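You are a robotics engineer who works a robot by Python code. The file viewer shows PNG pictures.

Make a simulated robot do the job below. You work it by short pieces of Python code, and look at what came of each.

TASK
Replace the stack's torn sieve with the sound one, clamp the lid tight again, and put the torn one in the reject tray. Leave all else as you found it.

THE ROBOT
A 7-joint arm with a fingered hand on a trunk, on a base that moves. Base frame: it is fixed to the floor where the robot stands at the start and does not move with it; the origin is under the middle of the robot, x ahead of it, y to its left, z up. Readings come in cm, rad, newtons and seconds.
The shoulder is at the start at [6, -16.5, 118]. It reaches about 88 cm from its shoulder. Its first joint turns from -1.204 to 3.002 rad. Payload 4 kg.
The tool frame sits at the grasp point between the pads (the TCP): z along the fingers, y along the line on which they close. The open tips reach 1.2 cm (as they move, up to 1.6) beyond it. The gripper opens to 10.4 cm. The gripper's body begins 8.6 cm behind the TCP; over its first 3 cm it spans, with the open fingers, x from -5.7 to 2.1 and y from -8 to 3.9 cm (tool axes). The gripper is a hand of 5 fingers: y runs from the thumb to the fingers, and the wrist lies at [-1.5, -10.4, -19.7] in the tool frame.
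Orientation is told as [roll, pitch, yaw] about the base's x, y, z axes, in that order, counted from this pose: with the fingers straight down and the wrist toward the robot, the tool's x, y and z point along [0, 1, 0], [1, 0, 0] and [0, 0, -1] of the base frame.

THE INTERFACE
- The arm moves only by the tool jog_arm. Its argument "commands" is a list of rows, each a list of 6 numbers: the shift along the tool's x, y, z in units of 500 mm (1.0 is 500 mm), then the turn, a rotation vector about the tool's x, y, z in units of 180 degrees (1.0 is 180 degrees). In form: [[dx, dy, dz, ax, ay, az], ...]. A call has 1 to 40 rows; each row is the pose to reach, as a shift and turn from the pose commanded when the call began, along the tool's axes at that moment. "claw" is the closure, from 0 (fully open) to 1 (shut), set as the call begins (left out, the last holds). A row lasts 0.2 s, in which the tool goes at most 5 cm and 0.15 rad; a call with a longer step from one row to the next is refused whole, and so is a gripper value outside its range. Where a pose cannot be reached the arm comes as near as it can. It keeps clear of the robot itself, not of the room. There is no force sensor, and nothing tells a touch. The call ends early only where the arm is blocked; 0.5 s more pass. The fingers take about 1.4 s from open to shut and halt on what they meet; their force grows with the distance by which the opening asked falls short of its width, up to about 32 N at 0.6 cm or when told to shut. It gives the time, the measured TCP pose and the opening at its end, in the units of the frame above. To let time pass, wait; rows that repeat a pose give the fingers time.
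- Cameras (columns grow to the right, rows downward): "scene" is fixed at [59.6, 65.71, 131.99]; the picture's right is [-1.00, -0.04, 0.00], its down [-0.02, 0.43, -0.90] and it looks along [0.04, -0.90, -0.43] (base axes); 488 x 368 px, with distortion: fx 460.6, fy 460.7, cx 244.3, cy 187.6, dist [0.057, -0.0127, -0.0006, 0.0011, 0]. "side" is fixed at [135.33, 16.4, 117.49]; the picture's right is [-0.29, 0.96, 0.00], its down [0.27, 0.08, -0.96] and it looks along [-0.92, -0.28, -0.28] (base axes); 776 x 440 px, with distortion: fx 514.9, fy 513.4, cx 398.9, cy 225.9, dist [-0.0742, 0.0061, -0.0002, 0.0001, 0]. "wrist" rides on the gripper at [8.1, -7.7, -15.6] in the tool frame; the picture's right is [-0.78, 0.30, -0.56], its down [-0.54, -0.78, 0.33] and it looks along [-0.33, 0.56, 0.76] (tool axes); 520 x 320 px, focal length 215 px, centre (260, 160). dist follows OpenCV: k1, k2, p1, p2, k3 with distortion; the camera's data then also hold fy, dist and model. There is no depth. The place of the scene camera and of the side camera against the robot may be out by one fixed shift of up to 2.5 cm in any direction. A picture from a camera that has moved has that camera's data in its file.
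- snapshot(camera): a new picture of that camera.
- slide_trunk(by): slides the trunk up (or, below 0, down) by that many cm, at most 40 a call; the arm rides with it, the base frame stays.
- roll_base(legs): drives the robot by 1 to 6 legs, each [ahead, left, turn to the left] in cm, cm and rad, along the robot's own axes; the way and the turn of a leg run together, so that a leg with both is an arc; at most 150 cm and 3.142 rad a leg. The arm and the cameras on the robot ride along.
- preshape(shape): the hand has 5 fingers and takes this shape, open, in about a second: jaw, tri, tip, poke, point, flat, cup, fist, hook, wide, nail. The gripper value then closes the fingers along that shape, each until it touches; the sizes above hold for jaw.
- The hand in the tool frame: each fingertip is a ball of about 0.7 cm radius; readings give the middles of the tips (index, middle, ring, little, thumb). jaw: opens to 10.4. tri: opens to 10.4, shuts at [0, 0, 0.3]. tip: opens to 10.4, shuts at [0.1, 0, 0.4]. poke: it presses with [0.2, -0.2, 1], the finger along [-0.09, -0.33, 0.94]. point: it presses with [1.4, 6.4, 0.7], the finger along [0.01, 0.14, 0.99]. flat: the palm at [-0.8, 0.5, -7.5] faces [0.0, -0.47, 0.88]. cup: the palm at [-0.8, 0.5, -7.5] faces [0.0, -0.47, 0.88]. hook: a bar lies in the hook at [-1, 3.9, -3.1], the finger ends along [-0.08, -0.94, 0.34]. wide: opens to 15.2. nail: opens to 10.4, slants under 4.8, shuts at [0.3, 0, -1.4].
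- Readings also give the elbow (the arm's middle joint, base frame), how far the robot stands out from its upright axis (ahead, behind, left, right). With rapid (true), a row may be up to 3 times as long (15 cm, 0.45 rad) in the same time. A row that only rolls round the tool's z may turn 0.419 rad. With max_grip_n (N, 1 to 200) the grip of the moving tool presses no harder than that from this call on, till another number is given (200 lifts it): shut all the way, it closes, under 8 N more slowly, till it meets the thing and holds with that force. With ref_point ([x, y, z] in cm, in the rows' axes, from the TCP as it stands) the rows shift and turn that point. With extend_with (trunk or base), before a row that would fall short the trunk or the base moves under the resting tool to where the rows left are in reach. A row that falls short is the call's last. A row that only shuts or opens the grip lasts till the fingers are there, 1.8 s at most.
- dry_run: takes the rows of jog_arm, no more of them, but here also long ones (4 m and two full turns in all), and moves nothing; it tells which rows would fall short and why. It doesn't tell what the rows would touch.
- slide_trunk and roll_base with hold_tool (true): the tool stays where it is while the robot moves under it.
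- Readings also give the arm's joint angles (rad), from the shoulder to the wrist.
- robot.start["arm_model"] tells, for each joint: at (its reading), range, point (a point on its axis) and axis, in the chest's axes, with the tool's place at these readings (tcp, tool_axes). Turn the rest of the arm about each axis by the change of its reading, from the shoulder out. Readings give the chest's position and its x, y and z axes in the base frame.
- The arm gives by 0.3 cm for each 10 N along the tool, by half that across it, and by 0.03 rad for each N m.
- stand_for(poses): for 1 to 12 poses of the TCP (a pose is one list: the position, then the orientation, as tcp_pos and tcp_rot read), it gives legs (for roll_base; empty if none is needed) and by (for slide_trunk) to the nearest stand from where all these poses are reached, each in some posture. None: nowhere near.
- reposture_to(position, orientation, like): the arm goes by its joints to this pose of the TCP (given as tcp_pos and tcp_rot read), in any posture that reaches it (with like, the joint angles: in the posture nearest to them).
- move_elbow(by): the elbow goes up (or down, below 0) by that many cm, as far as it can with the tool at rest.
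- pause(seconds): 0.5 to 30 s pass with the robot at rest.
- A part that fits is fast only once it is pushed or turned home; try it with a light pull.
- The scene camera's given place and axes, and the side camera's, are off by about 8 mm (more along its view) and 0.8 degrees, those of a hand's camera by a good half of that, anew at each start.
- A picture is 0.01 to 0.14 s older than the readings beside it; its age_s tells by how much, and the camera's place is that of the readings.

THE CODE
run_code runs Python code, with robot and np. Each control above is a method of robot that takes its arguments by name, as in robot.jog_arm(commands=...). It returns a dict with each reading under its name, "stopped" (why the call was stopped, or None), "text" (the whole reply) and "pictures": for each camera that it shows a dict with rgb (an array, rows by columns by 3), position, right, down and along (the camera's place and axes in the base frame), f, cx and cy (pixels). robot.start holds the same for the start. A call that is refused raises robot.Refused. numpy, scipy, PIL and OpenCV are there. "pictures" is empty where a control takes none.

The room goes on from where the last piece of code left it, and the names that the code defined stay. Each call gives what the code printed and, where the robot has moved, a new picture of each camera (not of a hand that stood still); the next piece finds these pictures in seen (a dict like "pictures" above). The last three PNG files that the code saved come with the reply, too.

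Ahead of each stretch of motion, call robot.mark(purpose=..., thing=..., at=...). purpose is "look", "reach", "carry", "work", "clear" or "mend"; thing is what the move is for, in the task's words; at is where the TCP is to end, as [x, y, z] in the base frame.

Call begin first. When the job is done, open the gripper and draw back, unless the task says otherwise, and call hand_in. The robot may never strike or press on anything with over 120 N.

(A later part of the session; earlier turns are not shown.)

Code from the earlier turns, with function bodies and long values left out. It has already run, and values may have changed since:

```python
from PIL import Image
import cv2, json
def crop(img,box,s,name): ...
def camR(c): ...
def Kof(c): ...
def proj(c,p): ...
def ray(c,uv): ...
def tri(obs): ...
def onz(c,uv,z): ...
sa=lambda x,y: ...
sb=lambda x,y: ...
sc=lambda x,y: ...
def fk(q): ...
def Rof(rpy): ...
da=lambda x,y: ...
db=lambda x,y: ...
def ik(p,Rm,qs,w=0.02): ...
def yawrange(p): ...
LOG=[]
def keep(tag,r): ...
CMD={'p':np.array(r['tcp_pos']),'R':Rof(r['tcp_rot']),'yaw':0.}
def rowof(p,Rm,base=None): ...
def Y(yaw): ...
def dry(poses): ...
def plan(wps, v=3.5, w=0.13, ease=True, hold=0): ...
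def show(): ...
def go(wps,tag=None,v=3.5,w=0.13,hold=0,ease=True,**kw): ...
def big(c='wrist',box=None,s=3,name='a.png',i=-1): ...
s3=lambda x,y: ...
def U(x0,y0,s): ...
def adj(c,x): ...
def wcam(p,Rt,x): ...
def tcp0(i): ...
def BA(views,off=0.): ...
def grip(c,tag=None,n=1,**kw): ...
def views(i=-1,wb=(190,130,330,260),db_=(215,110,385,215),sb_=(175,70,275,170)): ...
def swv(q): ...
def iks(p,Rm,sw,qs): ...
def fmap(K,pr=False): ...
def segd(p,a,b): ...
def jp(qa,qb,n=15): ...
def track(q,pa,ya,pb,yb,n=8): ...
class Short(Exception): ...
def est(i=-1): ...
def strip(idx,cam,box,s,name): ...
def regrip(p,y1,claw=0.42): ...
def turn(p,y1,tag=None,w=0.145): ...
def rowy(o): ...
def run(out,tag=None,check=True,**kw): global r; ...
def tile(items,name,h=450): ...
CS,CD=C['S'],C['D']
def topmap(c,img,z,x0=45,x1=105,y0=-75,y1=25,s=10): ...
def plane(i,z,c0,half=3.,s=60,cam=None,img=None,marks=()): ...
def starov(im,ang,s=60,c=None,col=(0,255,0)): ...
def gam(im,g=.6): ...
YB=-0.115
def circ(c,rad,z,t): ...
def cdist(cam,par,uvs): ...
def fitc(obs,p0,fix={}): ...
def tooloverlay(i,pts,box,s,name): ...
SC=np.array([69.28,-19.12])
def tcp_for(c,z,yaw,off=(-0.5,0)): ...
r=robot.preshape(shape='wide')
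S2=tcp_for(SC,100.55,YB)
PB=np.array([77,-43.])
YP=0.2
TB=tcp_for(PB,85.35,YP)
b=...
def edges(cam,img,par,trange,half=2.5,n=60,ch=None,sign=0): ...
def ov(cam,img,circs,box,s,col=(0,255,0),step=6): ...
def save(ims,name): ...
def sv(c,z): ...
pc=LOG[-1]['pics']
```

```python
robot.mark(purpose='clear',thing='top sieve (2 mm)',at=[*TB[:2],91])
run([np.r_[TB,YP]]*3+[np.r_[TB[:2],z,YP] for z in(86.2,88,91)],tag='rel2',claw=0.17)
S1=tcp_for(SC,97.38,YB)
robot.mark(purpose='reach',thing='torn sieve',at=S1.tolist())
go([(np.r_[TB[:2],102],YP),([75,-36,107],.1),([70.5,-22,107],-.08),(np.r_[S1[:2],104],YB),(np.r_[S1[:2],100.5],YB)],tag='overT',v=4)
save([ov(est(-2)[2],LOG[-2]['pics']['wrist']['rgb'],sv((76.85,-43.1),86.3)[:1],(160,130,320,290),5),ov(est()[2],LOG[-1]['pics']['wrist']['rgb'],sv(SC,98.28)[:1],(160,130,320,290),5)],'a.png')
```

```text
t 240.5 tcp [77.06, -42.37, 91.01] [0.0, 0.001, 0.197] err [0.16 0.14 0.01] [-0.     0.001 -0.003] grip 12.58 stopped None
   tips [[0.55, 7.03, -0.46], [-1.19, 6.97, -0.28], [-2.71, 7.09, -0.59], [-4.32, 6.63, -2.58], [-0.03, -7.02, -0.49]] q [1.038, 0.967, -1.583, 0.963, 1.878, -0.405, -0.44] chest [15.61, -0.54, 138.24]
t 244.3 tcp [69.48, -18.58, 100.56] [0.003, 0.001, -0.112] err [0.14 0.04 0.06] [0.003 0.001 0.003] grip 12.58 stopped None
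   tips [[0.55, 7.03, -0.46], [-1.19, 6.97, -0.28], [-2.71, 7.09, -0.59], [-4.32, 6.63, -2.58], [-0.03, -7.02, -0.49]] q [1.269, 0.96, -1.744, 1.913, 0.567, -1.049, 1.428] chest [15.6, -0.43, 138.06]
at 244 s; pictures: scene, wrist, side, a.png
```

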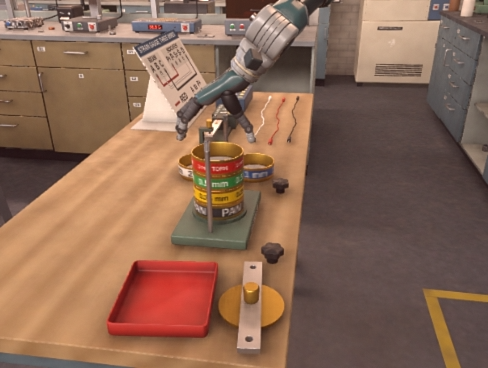

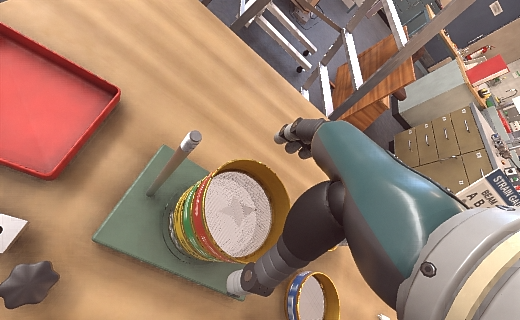

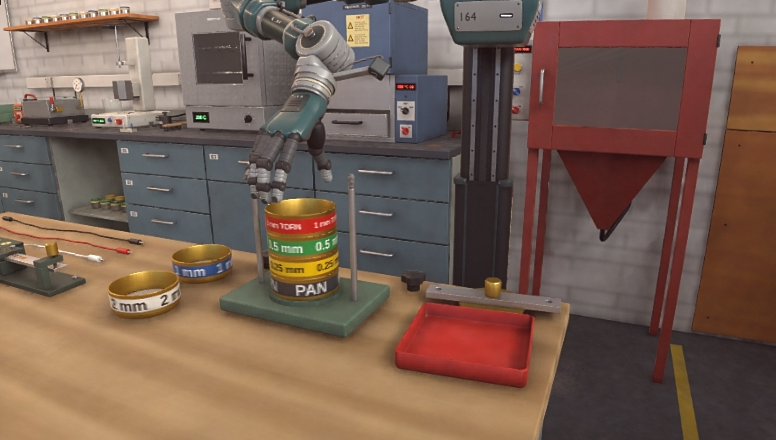

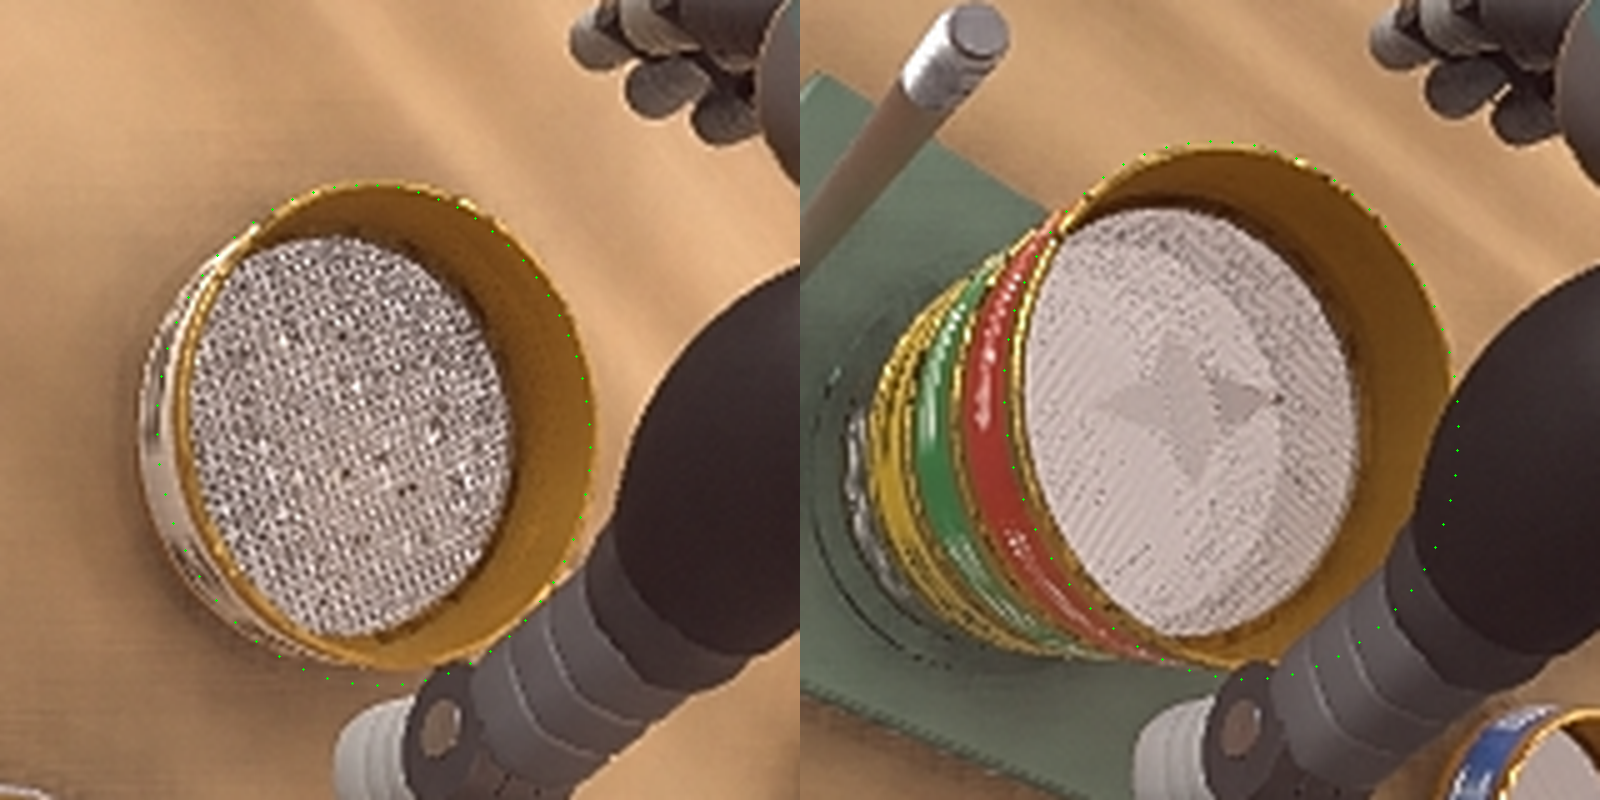

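```python
go([(S1,YB)],v=1.6)
run([np.r_[S1,YB]]*5,'gripT',claw=1.0,max_grip_n=12)
assert 9<r['grip_width']<10.6
TR=np.array([75.2,7.0])
robot.mark(purpose='carry',thing='torn sieve: into the reject tray',at=tcp_for(TR,85.7,0).tolist())
go([(S1+[0,0,2.0],YB)],tag='liftT',v=.5,ease=False)
big('side',(235,150,375,255),8,'a.png');big('scene',(170,100,280,195),9,'b.png');strip([-2,-1],'wrist',(160,130,320,290),5,'c.png')
```

```text
t 245.1 tcp [69.33, -18.53, 97.26] [0.003, 0.001, -0.112] err [-0.01  0.09 -0.12] [0.003 0.001 0.003] grip 12.58 stopped None
   tips [[0.55, 7.03, -0.46], [-1.19, 6.97, -0.28], [-2.71, 7.09, -0.59], [-4.32, 6.63, -2.58], [-0.03, -7.02, -0.49]] q [1.199, 0.932, -1.749, 1.861, 0.497, -1.007, 1.463] chest [15.62, -0.43, 138.06]
t 247.5 tcp [69.29, -18.44, 97.46] [0.002, -0.002, -0.109] err [-0.05  0.18  0.08] [ 0.002 -0.002  0.006] grip 9.71 stopped None
   tips [[0.55, 5.91, 0.29], [-1.09, 5.68, 0.39], [-2.69, 5.34, -0.01], [-4.33, 5.18, -1.64], [0.04, -5.91, 0.22]] q [1.201, 0.934, -1.749, 1.861, 0.496, -1.005, 1.463] chest [15.57, -0.4, 138.06]
t 248.8 tcp [69.37, -18.76, 99.43] [0.003, 0.001, -0.113] err [ 0.03 -0.14  0.05] [0.003 0.001 0.002] grip 10.06 stopped None
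   tips [[0.59, 5.75, 0.35], [-1.09, 5.68, 0.39], [-2.69, 5.34, -0.01], [-4.33, 5.18, -1.64], [-0.16, -5.99, 0.09]] q [1.23, 0.956, -1.731, 1.899, 0.538, -1.037, 1.435] chest [15.63, -0.44, 138.06]
at 249 s; pictures: scene, wrist, side, a.png, b.png, c.png
```

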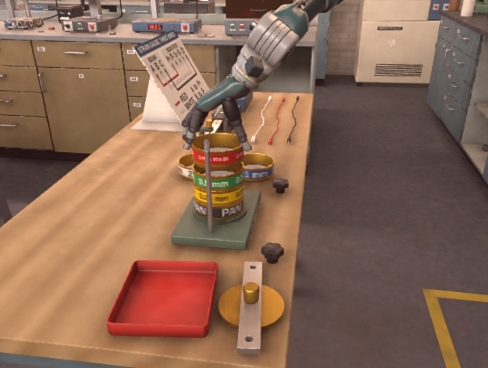

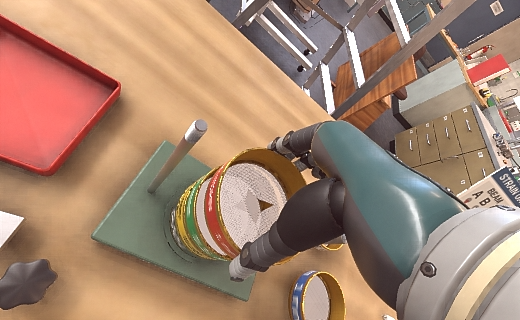

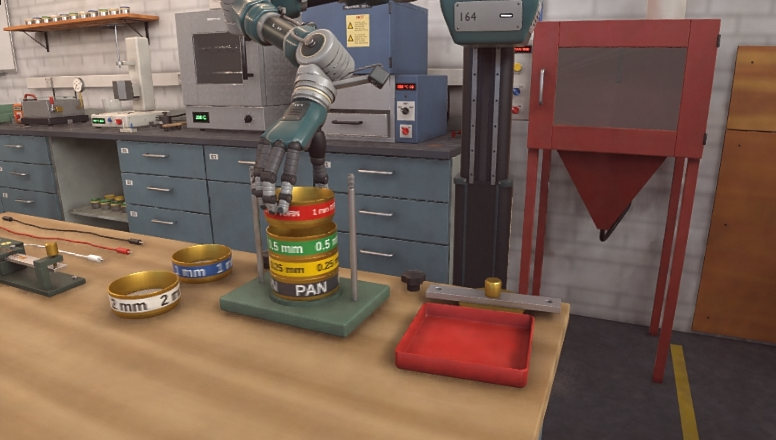

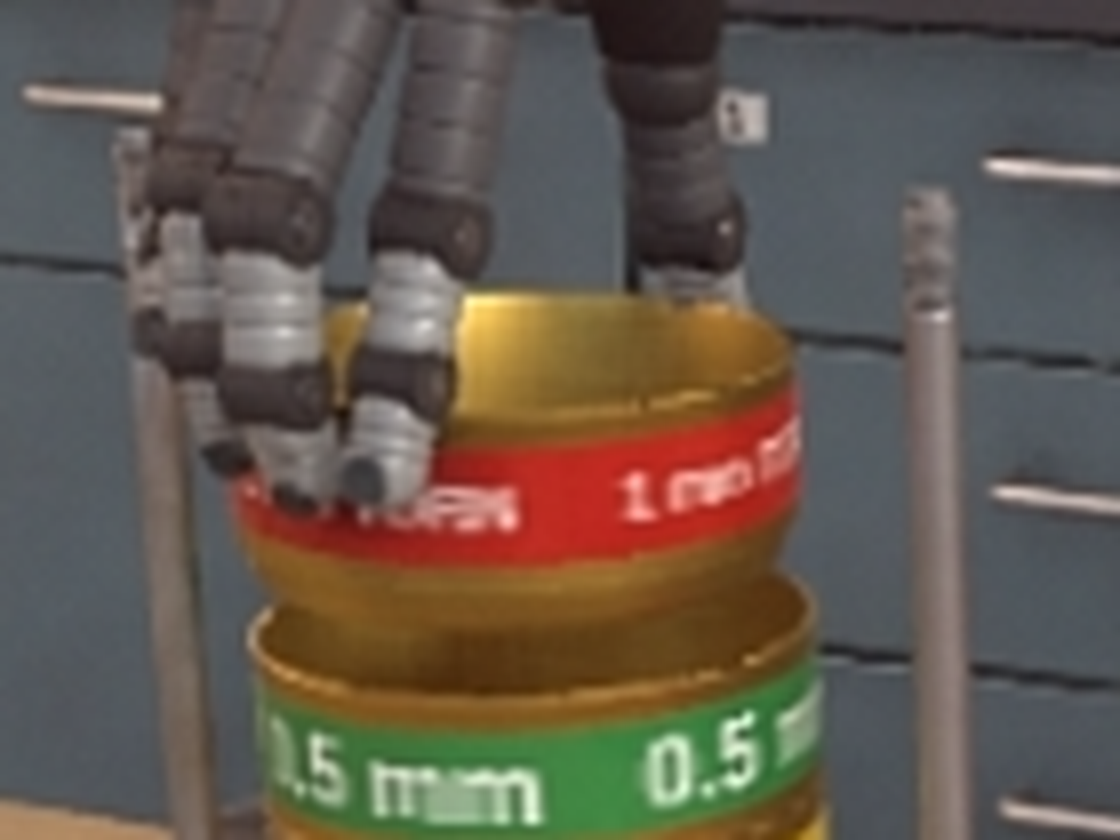

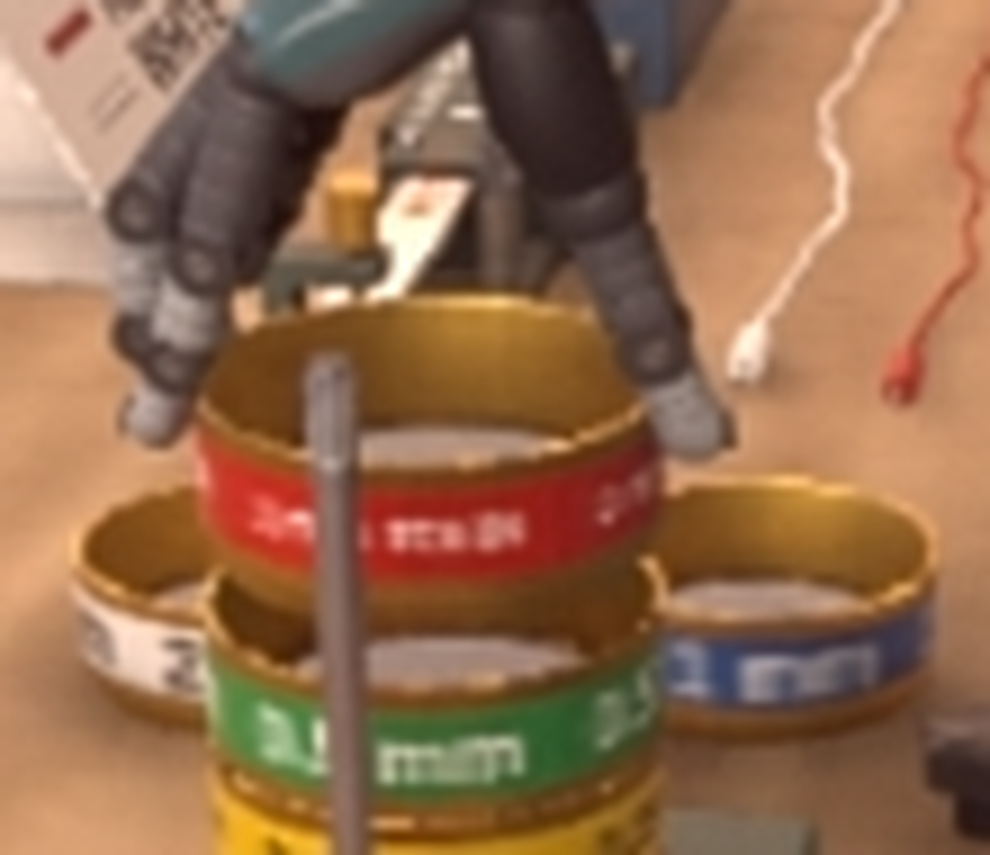

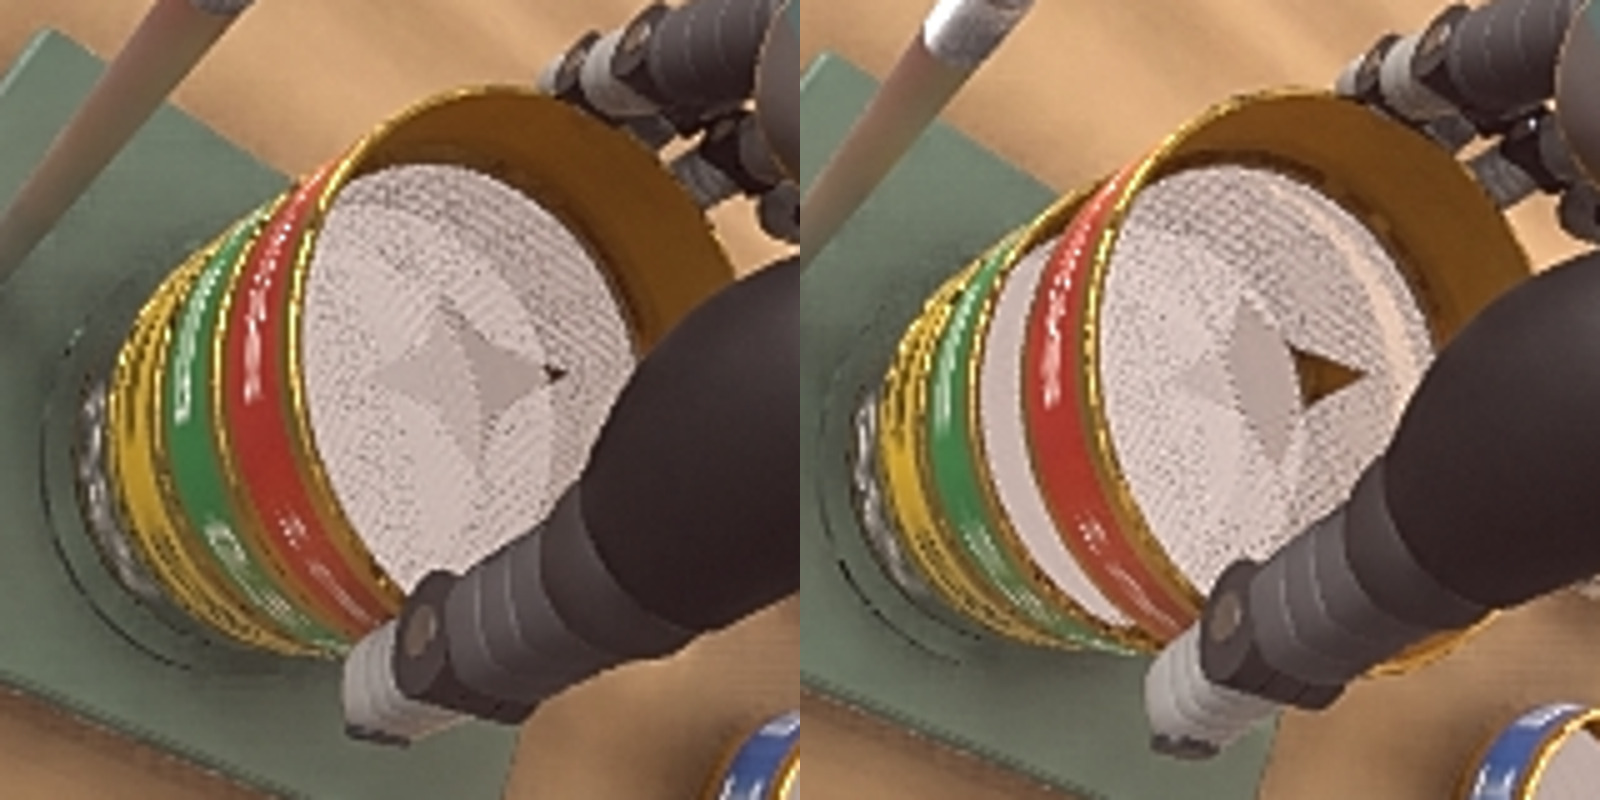

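```python
TT=tcp_for(TR,85.6,0)
b=plan([(np.r_[S1[:2],108.2],YB),([71,-12,108.8],-.08),([74.6,4,107],0),(np.r_[TT[:2],101],0),(np.r_[TT[:2],86.9],0)],v=3.0)
run(b+[np.r_[TT[:2],z,0] for z in(86.3,85.9,85.6)],tag='downT')
pc=LOG[-1]['pics']
save([ov(CD,pc['side']['rgb'],sv(TR,86.55),(385,270,545,395),8)],'a.png')
save([ov(CS,pc['scene']['rgb'],sv(TR,86.55),(95,225,235,345),8)],'b.png');big('wrist',(140,90,360,300),4,'c.png')
```

```text
t 253.5 tcp [75.27, 7.53, 85.87] [-0.002, 0.004, -0.005] err [0.07 0.03 0.27] [-0.002  0.004 -0.005] grip 9.79 stopped None
   tips [[0.59, 5.75, 0.35], [-1.09, 5.68, 0.39], [-2.69, 5.34, -0.01], [-4.33, 5.18, -1.64], [-0.11, -5.93, 0.25]] q [1.047, 0.113, -1.789, 1.084, 0.463, -0.941, 1.518] chest [15.64, -0.17, 138.12]
at 254 s; pictures: scene, wrist, side, a.png, b.png, c.png
```

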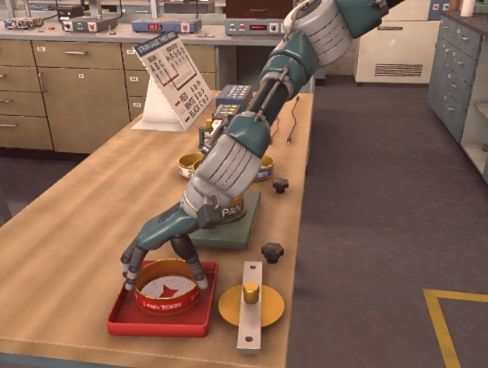

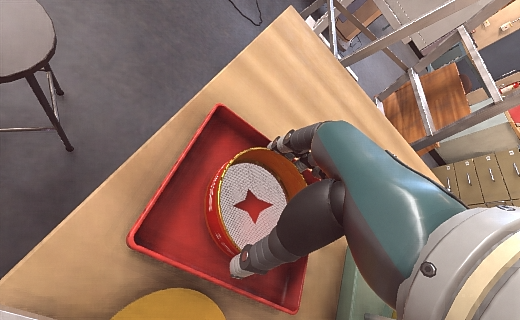

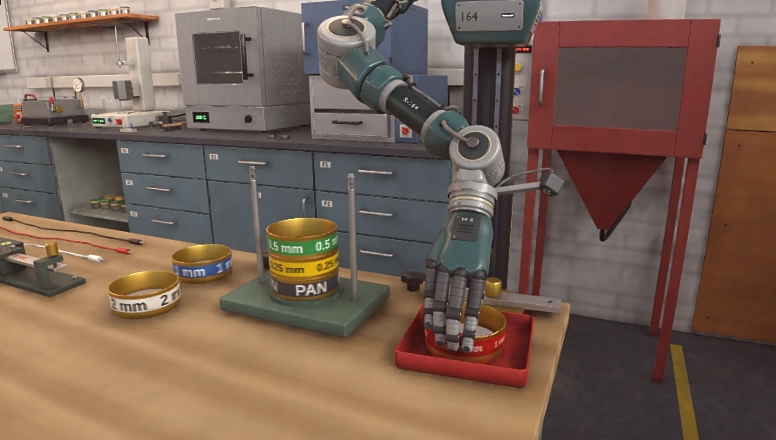

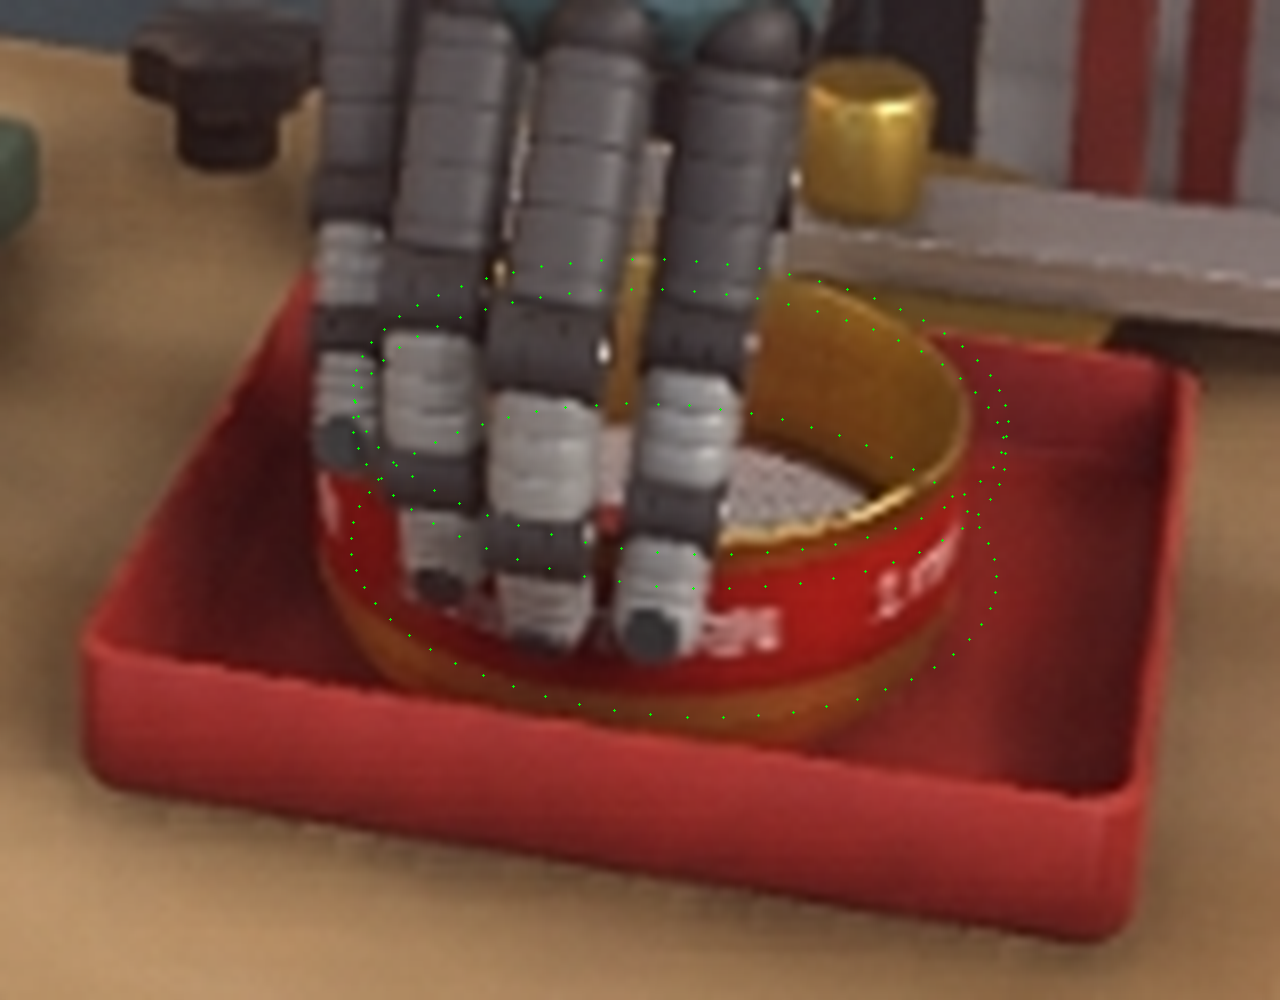

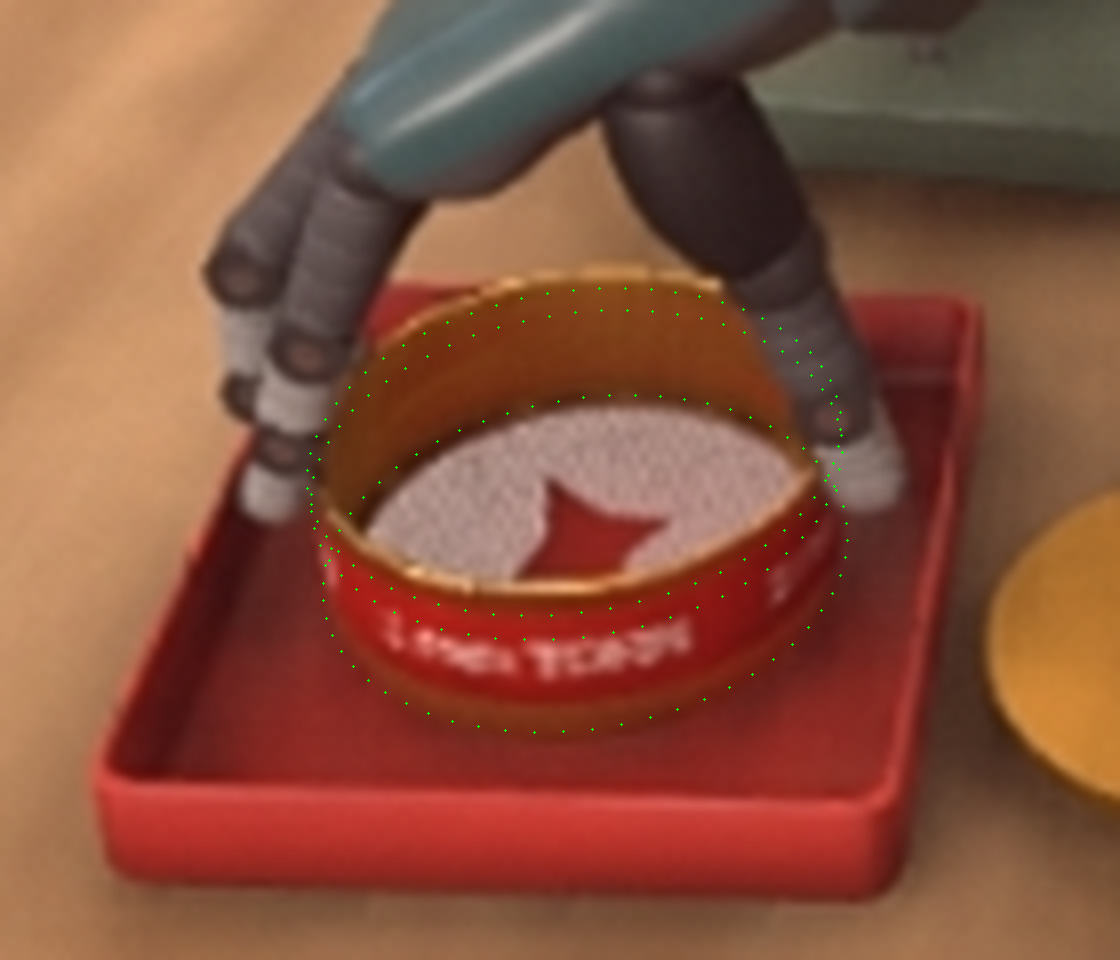

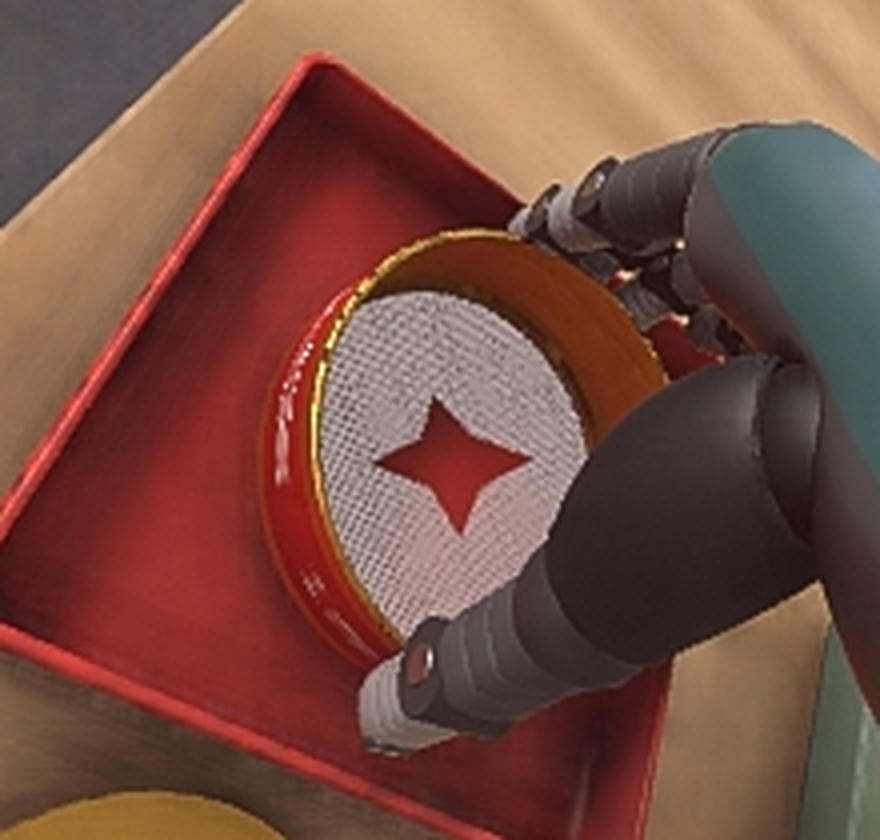

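```python
robot.mark(purpose='clear',thing='torn sieve',at=[*TT[:2],91])
run([np.r_[TT,0]]+[np.r_[TT[:2],z,0] for z in(85.8,85.9,86.6,88.3,91)],tag='relT',claw=0.17)
SP=np.array([62.55,-43.1])
def sim(wps,q=None,p=None,y=None):
    q=np.array(r['joint angles']) if q is None else q;p=CMD['p'] if p is None else p;y=CMD['yaw'] if y is None else y
    for pb,yb in wps:
        pb=np.array(pb,float);q,e=track(q,p,y,pb,yb,n=6);p,y=pb,yb;print(pb.round(1),yb,q.round(2),round(e,2),round(swv(q),2))
    return q
for YS in(-0.3,0.4):
    T0=tcp_for(SP,85.4,YS)
    sim([(np.r_[TT[:2],101],0),([73,0,107],0),([66,-31,107],YS/2),(np.r_[T0[:2],99],YS),(T0,YS),(np.r_[T0[:2],101],YS),([65,-37,108.3],YS/2),([69,-20,108.3],YB),(S1,YB)])
```

```text
t 256.6 tcp [75.32, 7.56, 91.13] [0.001, 0.0, 0.001] err [0.12 0.06 0.13] [0.001 0.    0.001] grip 12.62 stopped None
   tips [[0.61, 7.02, -0.45], [-1.07, 6.98, -0.25], [-2.78, 7.1, -0.58], [-4.33, 6.7, -2.66], [-0.03, -7.13, -0.49]] q [1.131, 0.176, -1.766, 1.257, 0.513, -1.047, 1.504] chest [15.69, -0.18, 138.09]
[ 75.2   7.5 101. ] 0 [ 1.28  0.25 -1.7   1.46  0.64 -1.2   1.46] 0.0 1.54
[ 73.   0. 107.] 0 [ 1.37  0.51 -1.66  1.76  0.71 -1.27  1.43] 0.0 1.57
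[ 66. -31. 107.] -0.15 [ 1.36  1.35 -1.71  2.01  0.78 -0.91  1.13] 0.0 1.74
[ 62.7 -42.6  99. ] -0.3 [ 1.21  1.45 -1.8   1.8   0.65 -0.62  1.23] 0.0 1.95
[ 62.7 -42.6  85.4] -0.3 [ 0.89  1.2  -1.77  1.47  0.22 -0.44  1.67] 0.0 2.13
[ 62.7 -42.6 101. ] -0.3 [ 1.21  1.49 -1.74  1.84  0.71 -0.66  1.16] 0.0 1.91
[ 65.  -37.  108.3] -0.15 [ 1.34  1.47 -1.65  1.95  0.91 -0.82  0.92] 0.0 1.74
[ 69.  -20.  108.3] -0.115 [ 1.35  1.07 -1.63  2.02  0.73 -1.13  1.28] 0.0 1.63
[ 69.3 -18.6  97.4] -0.115 [ 1.15  0.94 -1.7   1.85  0.49 -1.    1.43] 0.0 1.68
[ 75.2   7.5 101. ] 0 [ 1.28  0.25 -1.7   1.46  0.64 -1.2   1.46] 0.0 1.54
[ 73.   0. 107.] 0 [ 1.37  0.51 -1.66  1.76  0.71 -1.27  1.43] 0.0 1.57
[ 66. -31. 107.] 0.2 [ 1.41  1.39 -1.75  1.93  1.06 -0.68  0.58] 0.0 1.76
[ 62.4 -42.6  99. ] 0.4 [ 1.23  1.46 -1.81  1.59  1.93 -0.4  -0.59] 0.01 1.99
[ 62.4 -42.6  85.4] 0.4 [ 0.73  1.2  -1.52  1.24  2.44 -0.26 -1.18] 0.0 2.09
[ 62.4 -42.6 101. ] 0.4 [ 1.17  1.5  -1.68  1.62  1.87 -0.45 -0.54] 0.0 1.94
[ 65.  -37.  108.3] 0.2 [ 1.3   1.49 -1.6   1.86  1.29 -0.66  0.28] 0.0 1.75
[ 69.  -20.  108.3] -0.115 [ 1.28  1.07 -1.55  2.02  0.73 -1.16  1.26] 0.0 1.59
[ 69.3 -18.6  97.4] -0.115 [ 1.09  0.95 -1.62  1.85  0.49 -1.02  1.4 ] 0.0 1.64
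at 257 s; pictures: scene, wrist, side
```

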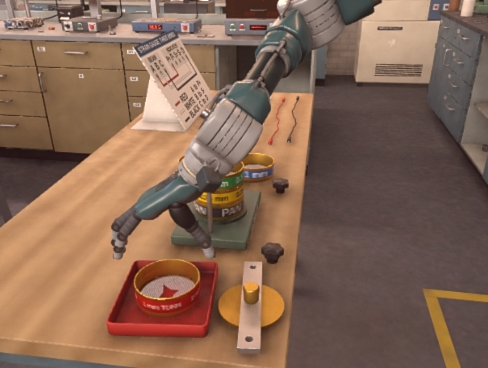

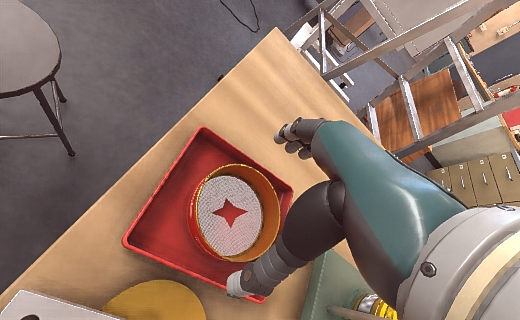

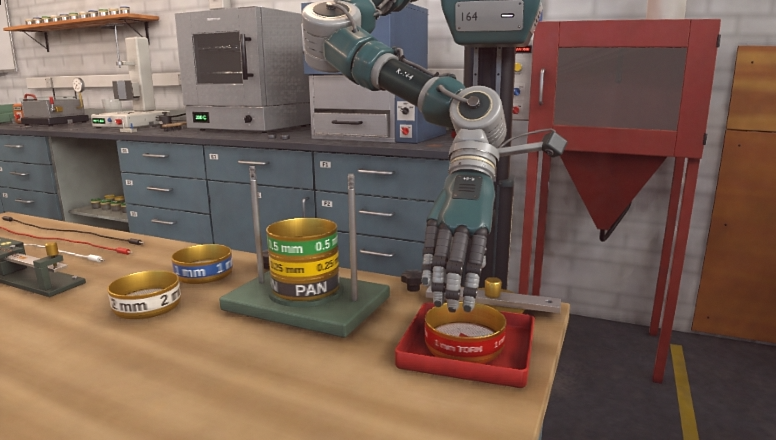

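```python
YS=-0.35;T0=tcp_for(SP,85.35,YS)
robot.mark(purpose='reach',thing='sound sieve (1 mm)',at=T0.tolist())
go([(np.r_[TT[:2],101],0),([73,0,107],0),([65.5,-31,107],-.2),(np.r_[T0[:2],99],YS),(np.r_[T0[:2],89],YS)],tag='overS',v=4.2)
pc=LOG[-1]['pics']
save([ov(est()[2],pc['wrist']['rgb'],sv(SP,86.3)[:1],(150,100,330,300),5)],'a.png');big('scene',(200,100,320,210),8,'b.png')
```

```text
t 261.1 tcp [62.87, -42.77, 88.96] [0.006, 0.005, -0.348] err [ 0.15 -0.14 -0.04] [0.007 0.003 0.002] grip 12.62 stopped None
   tips [[0.61, 7.02, -0.45], [-1.07, 6.98, -0.25], [-2.78, 7.1, -0.58], [-4.33, 6.7, -2.66], [-0.03, -7.13, -0.49]] q [1.009, 1.271, -1.815, 1.602, 0.333, -0.545, 1.604] chest [15.5, -0.67, 138.38]
at 261 s; pictures: scene, wrist, side, a.png, b.png
```

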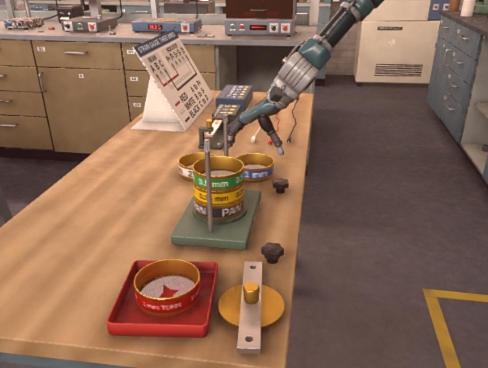

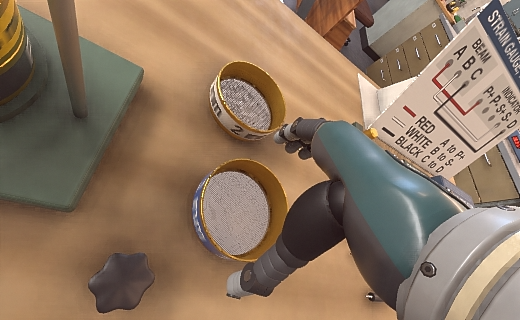

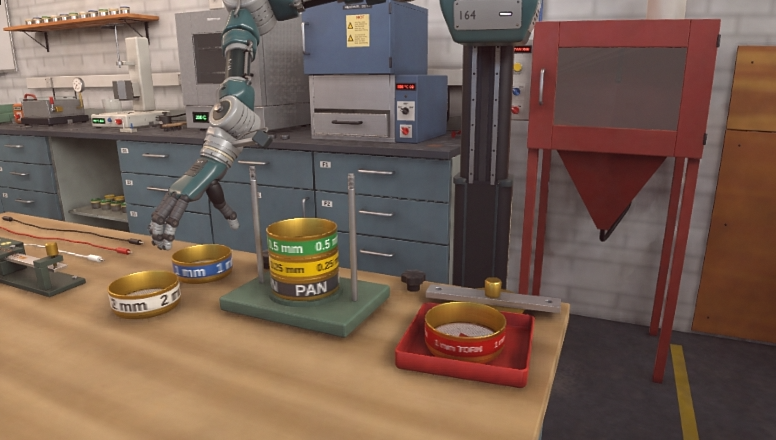

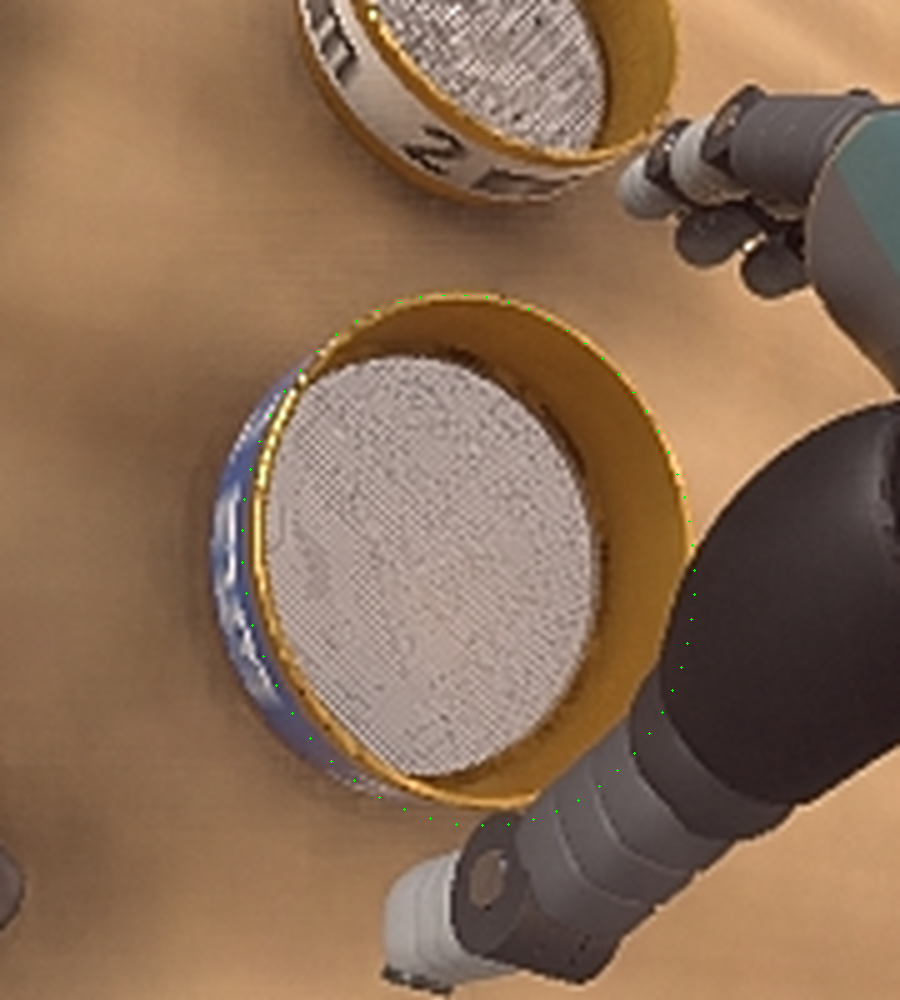

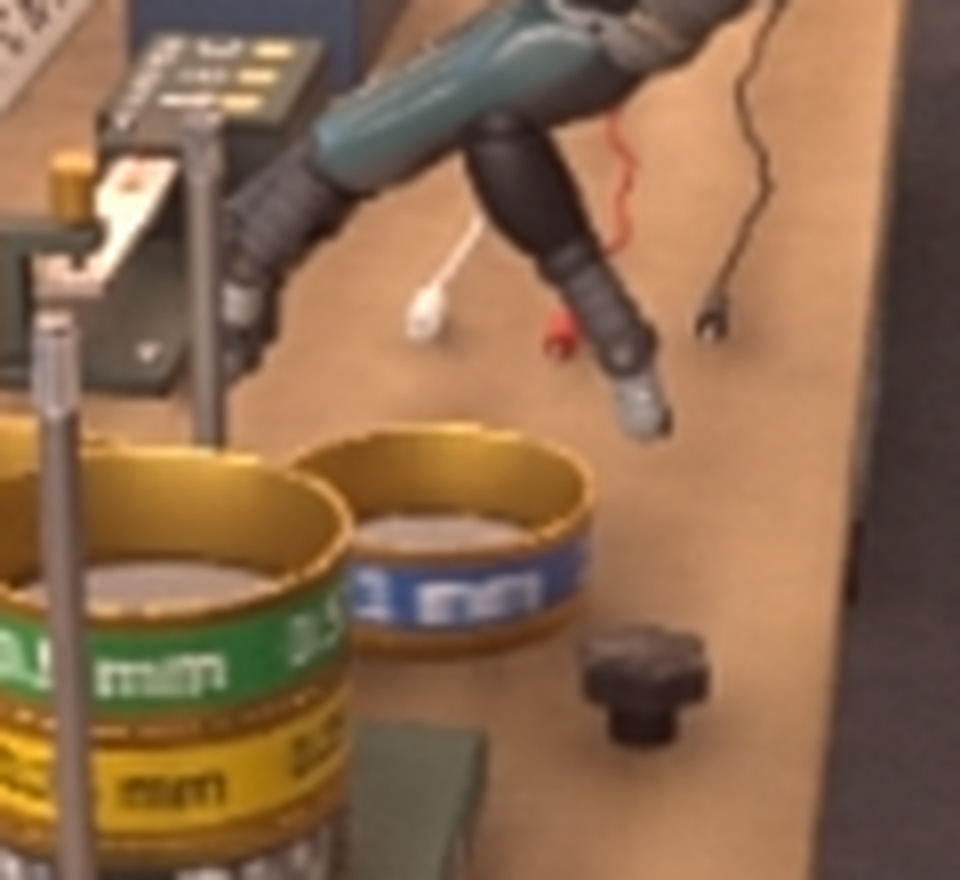

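```python
go([(T0,YS)],v=1.6)
run([np.r_[T0,YS]]*5,'gripS',claw=1.0,max_grip_n=12)
assert 9<r['grip_width']<10.6
robot.mark(purpose='carry',thing='sound sieve: onto the stack',at=S1.tolist())
go([(T0+[0,0,3.0],YS)],tag='liftS',v=.8)
def idx(tag): return [i for i,L in enumerate(LOG) if L['tag']==tag][-1]
strip([idx('gripT'),-2,-1],'wrist',(190,130,320,285),4,'a.png');big('side',(130,190,270,300),8,'b.png')
```

```text
t 262.4 tcp [62.75, -42.55, 85.4] [0.004, 0.005, -0.348] err [0.03 0.08 0.05] [0.005 0.003 0.002] grip 12.62 stopped None
   tips [[0.61, 7.02, -0.45], [-1.07, 6.98, -0.25], [-2.78, 7.1, -0.58], [-4.33, 6.7, -2.66], [-0.03, -7.13, -0.49]] q [0.908, 1.199, -1.78, 1.501, 0.23, -0.504, 1.705] chest [15.5, -0.65, 138.38]
t 264.5 tcp [62.67, -42.49, 85.4] [0.006, 0.003, -0.348] err [-0.05  0.14  0.05] [0.007 0.001 0.002] grip 10.2 stopped None
   tips [[0.6, 5.84, 0.34], [-1.09, 5.51, 0.4], [-2.82, 5.2, -0.02], [-4.29, 5.25, -1.61], [0.0, -6.09, 0.16]] q [0.911, 1.199, -1.78, 1.499, 0.236, -0.503, 1.702] chest [15.52, -0.51, 138.4]
t 266.0 tcp [62.65, -42.71, 88.25] [0.004, 0.003, -0.348] err [-0.07 -0.08 -0.1 ] [0.005 0.001 0.002] grip 10.2 stopped None
   tips [[0.69, 5.66, 0.3], [-1.09, 5.51, 0.4], [-2.7, 5.18, 0.0], [-4.29, 5.25, -1.61], [-0.03, -6.17, 0.14]] q [1.002, 1.258, -1.826, 1.585, 0.309, -0.536, 1.634] chest [15.51, -0.55, 138.33]
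at 266 s; pictures: scene, wrist, side, a.png, b.png
```

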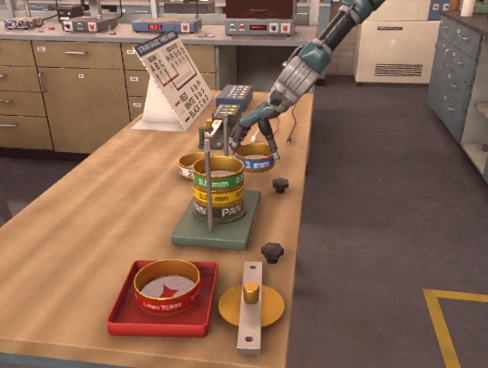

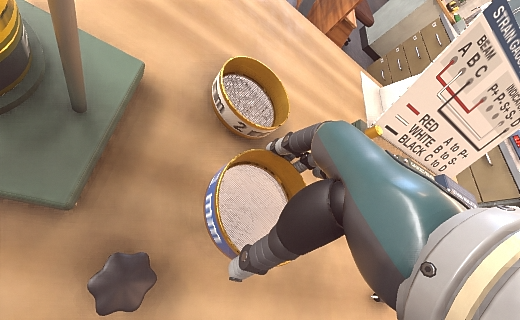

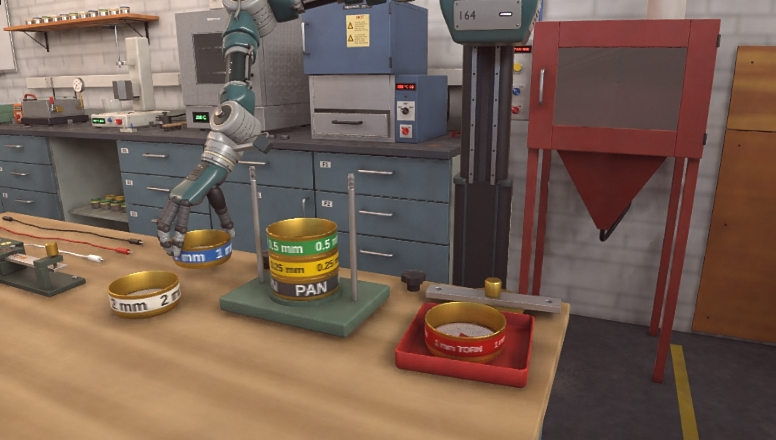

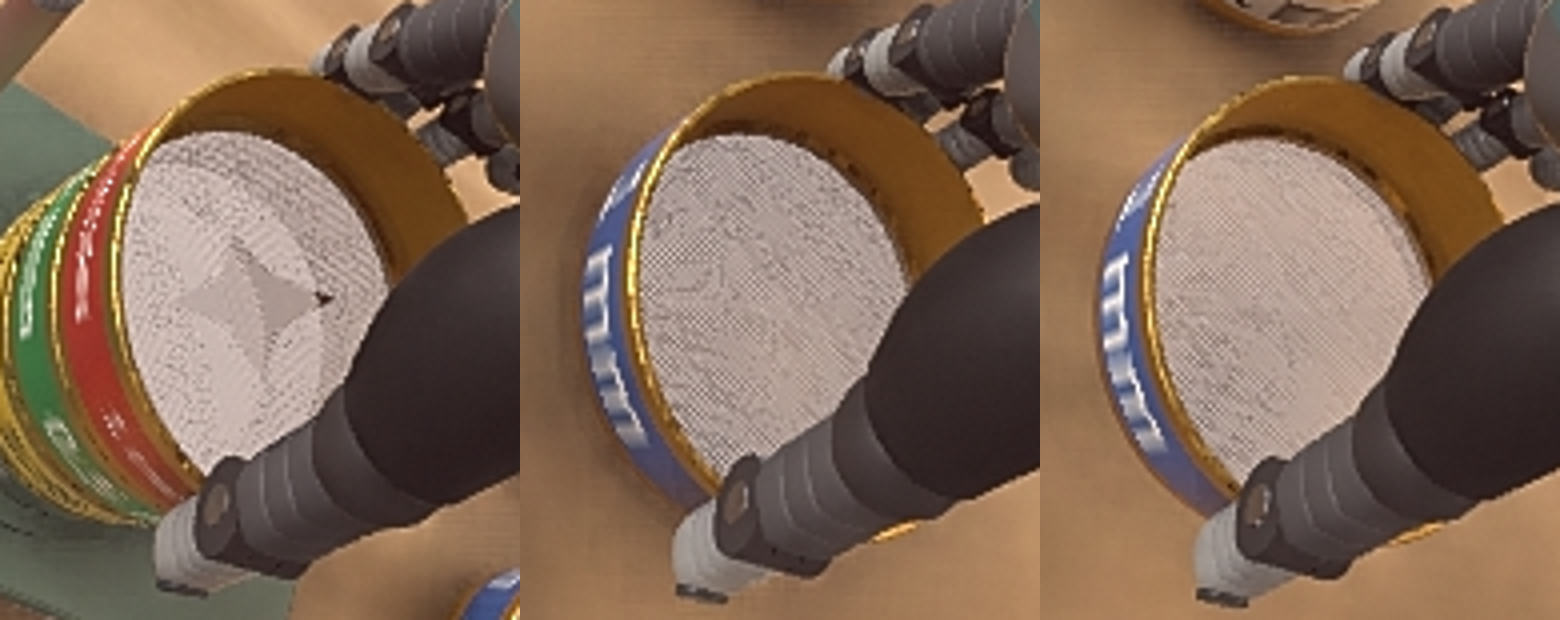

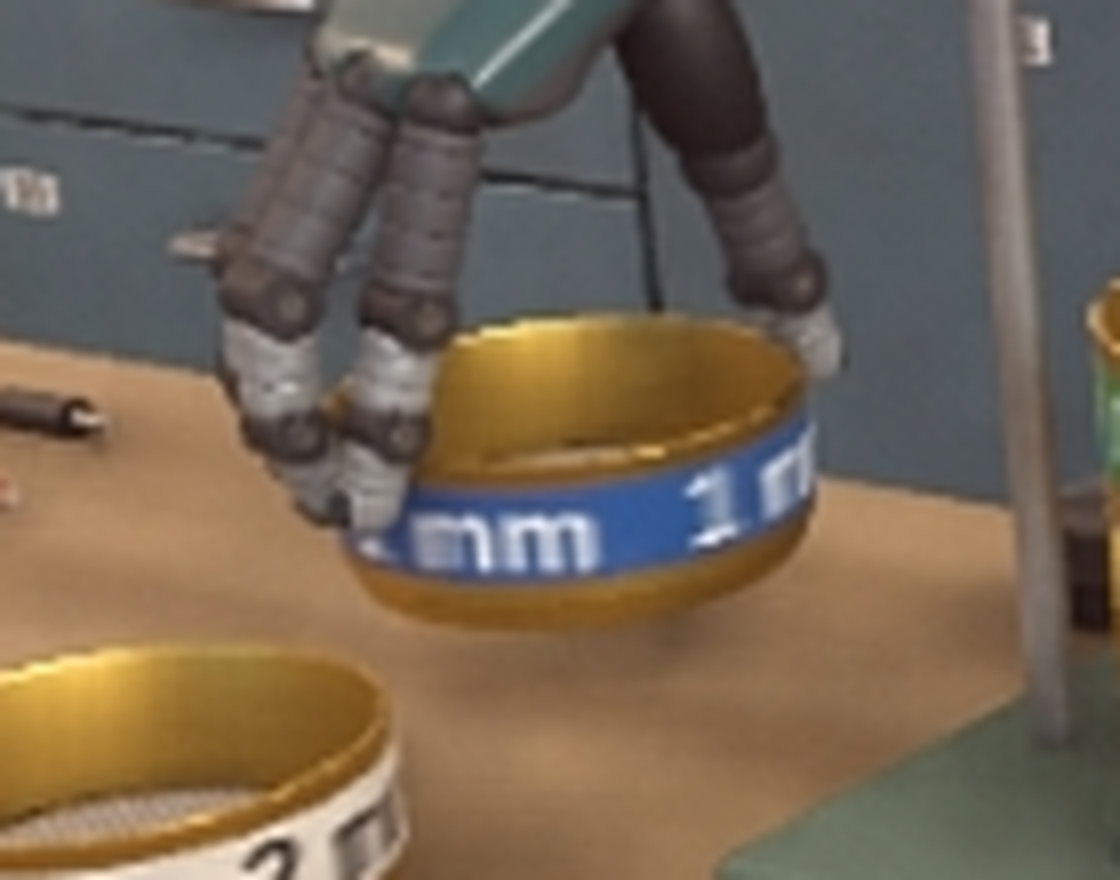

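```python
S1b=S1+[.15,0,0]
go([(np.r_[T0[:2],102],YS),([64.5,-39,108.3],-.25),([69,-21.5,108.5],YB),(np.r_[S1b[:2],105.5],YB),(np.r_[S1b[:2],99.4],YB)],tag='overSeatS',v=3.0)
def pair(i,j,cam,box,s,circs,name):
    cc={'side':CD,'scene':CS}[cam]
    save([ov(cc,LOG[k]['pics'][cam]['rgb'],circs,box,s) for k in(i,j)],name)
cs=[(69.3,-19.14,5.15,95.1),(69.3,-19.14,5.15,100.28),(69.3,-19.14,5.15,97.5)]
pair(idx('liftT'),-1,'side',(255,175,345,250),8.5,cs,'a.png');pair(idx('liftT'),-1,'scene',(183,125,253,195),11,cs,'b.png')
strip([idx('liftT'),-1],'wrist',(160,130,320,290),5,'c.png')
```

```text
t 270.3 tcp [69.54, -18.56, 99.43] [0.004, 0.002, -0.115] err [0.05 0.06 0.03] [ 0.004  0.002 -0.   ] grip 9.29 stopped None
   tips [[0.43, 4.98, 0.5], [-1.13, 5.1, 0.49], [-2.7, 4.79, 0.13], [-4.36, 5.14, -1.63], [-0.13, -4.22, 0.53]] q [1.232, 0.946, -1.738, 1.881, 0.541, -1.028, 1.436] chest [15.62, -0.29, 138.49]
at 272 s; pictures: scene, wrist, side, a.png, b.png, c.png
```

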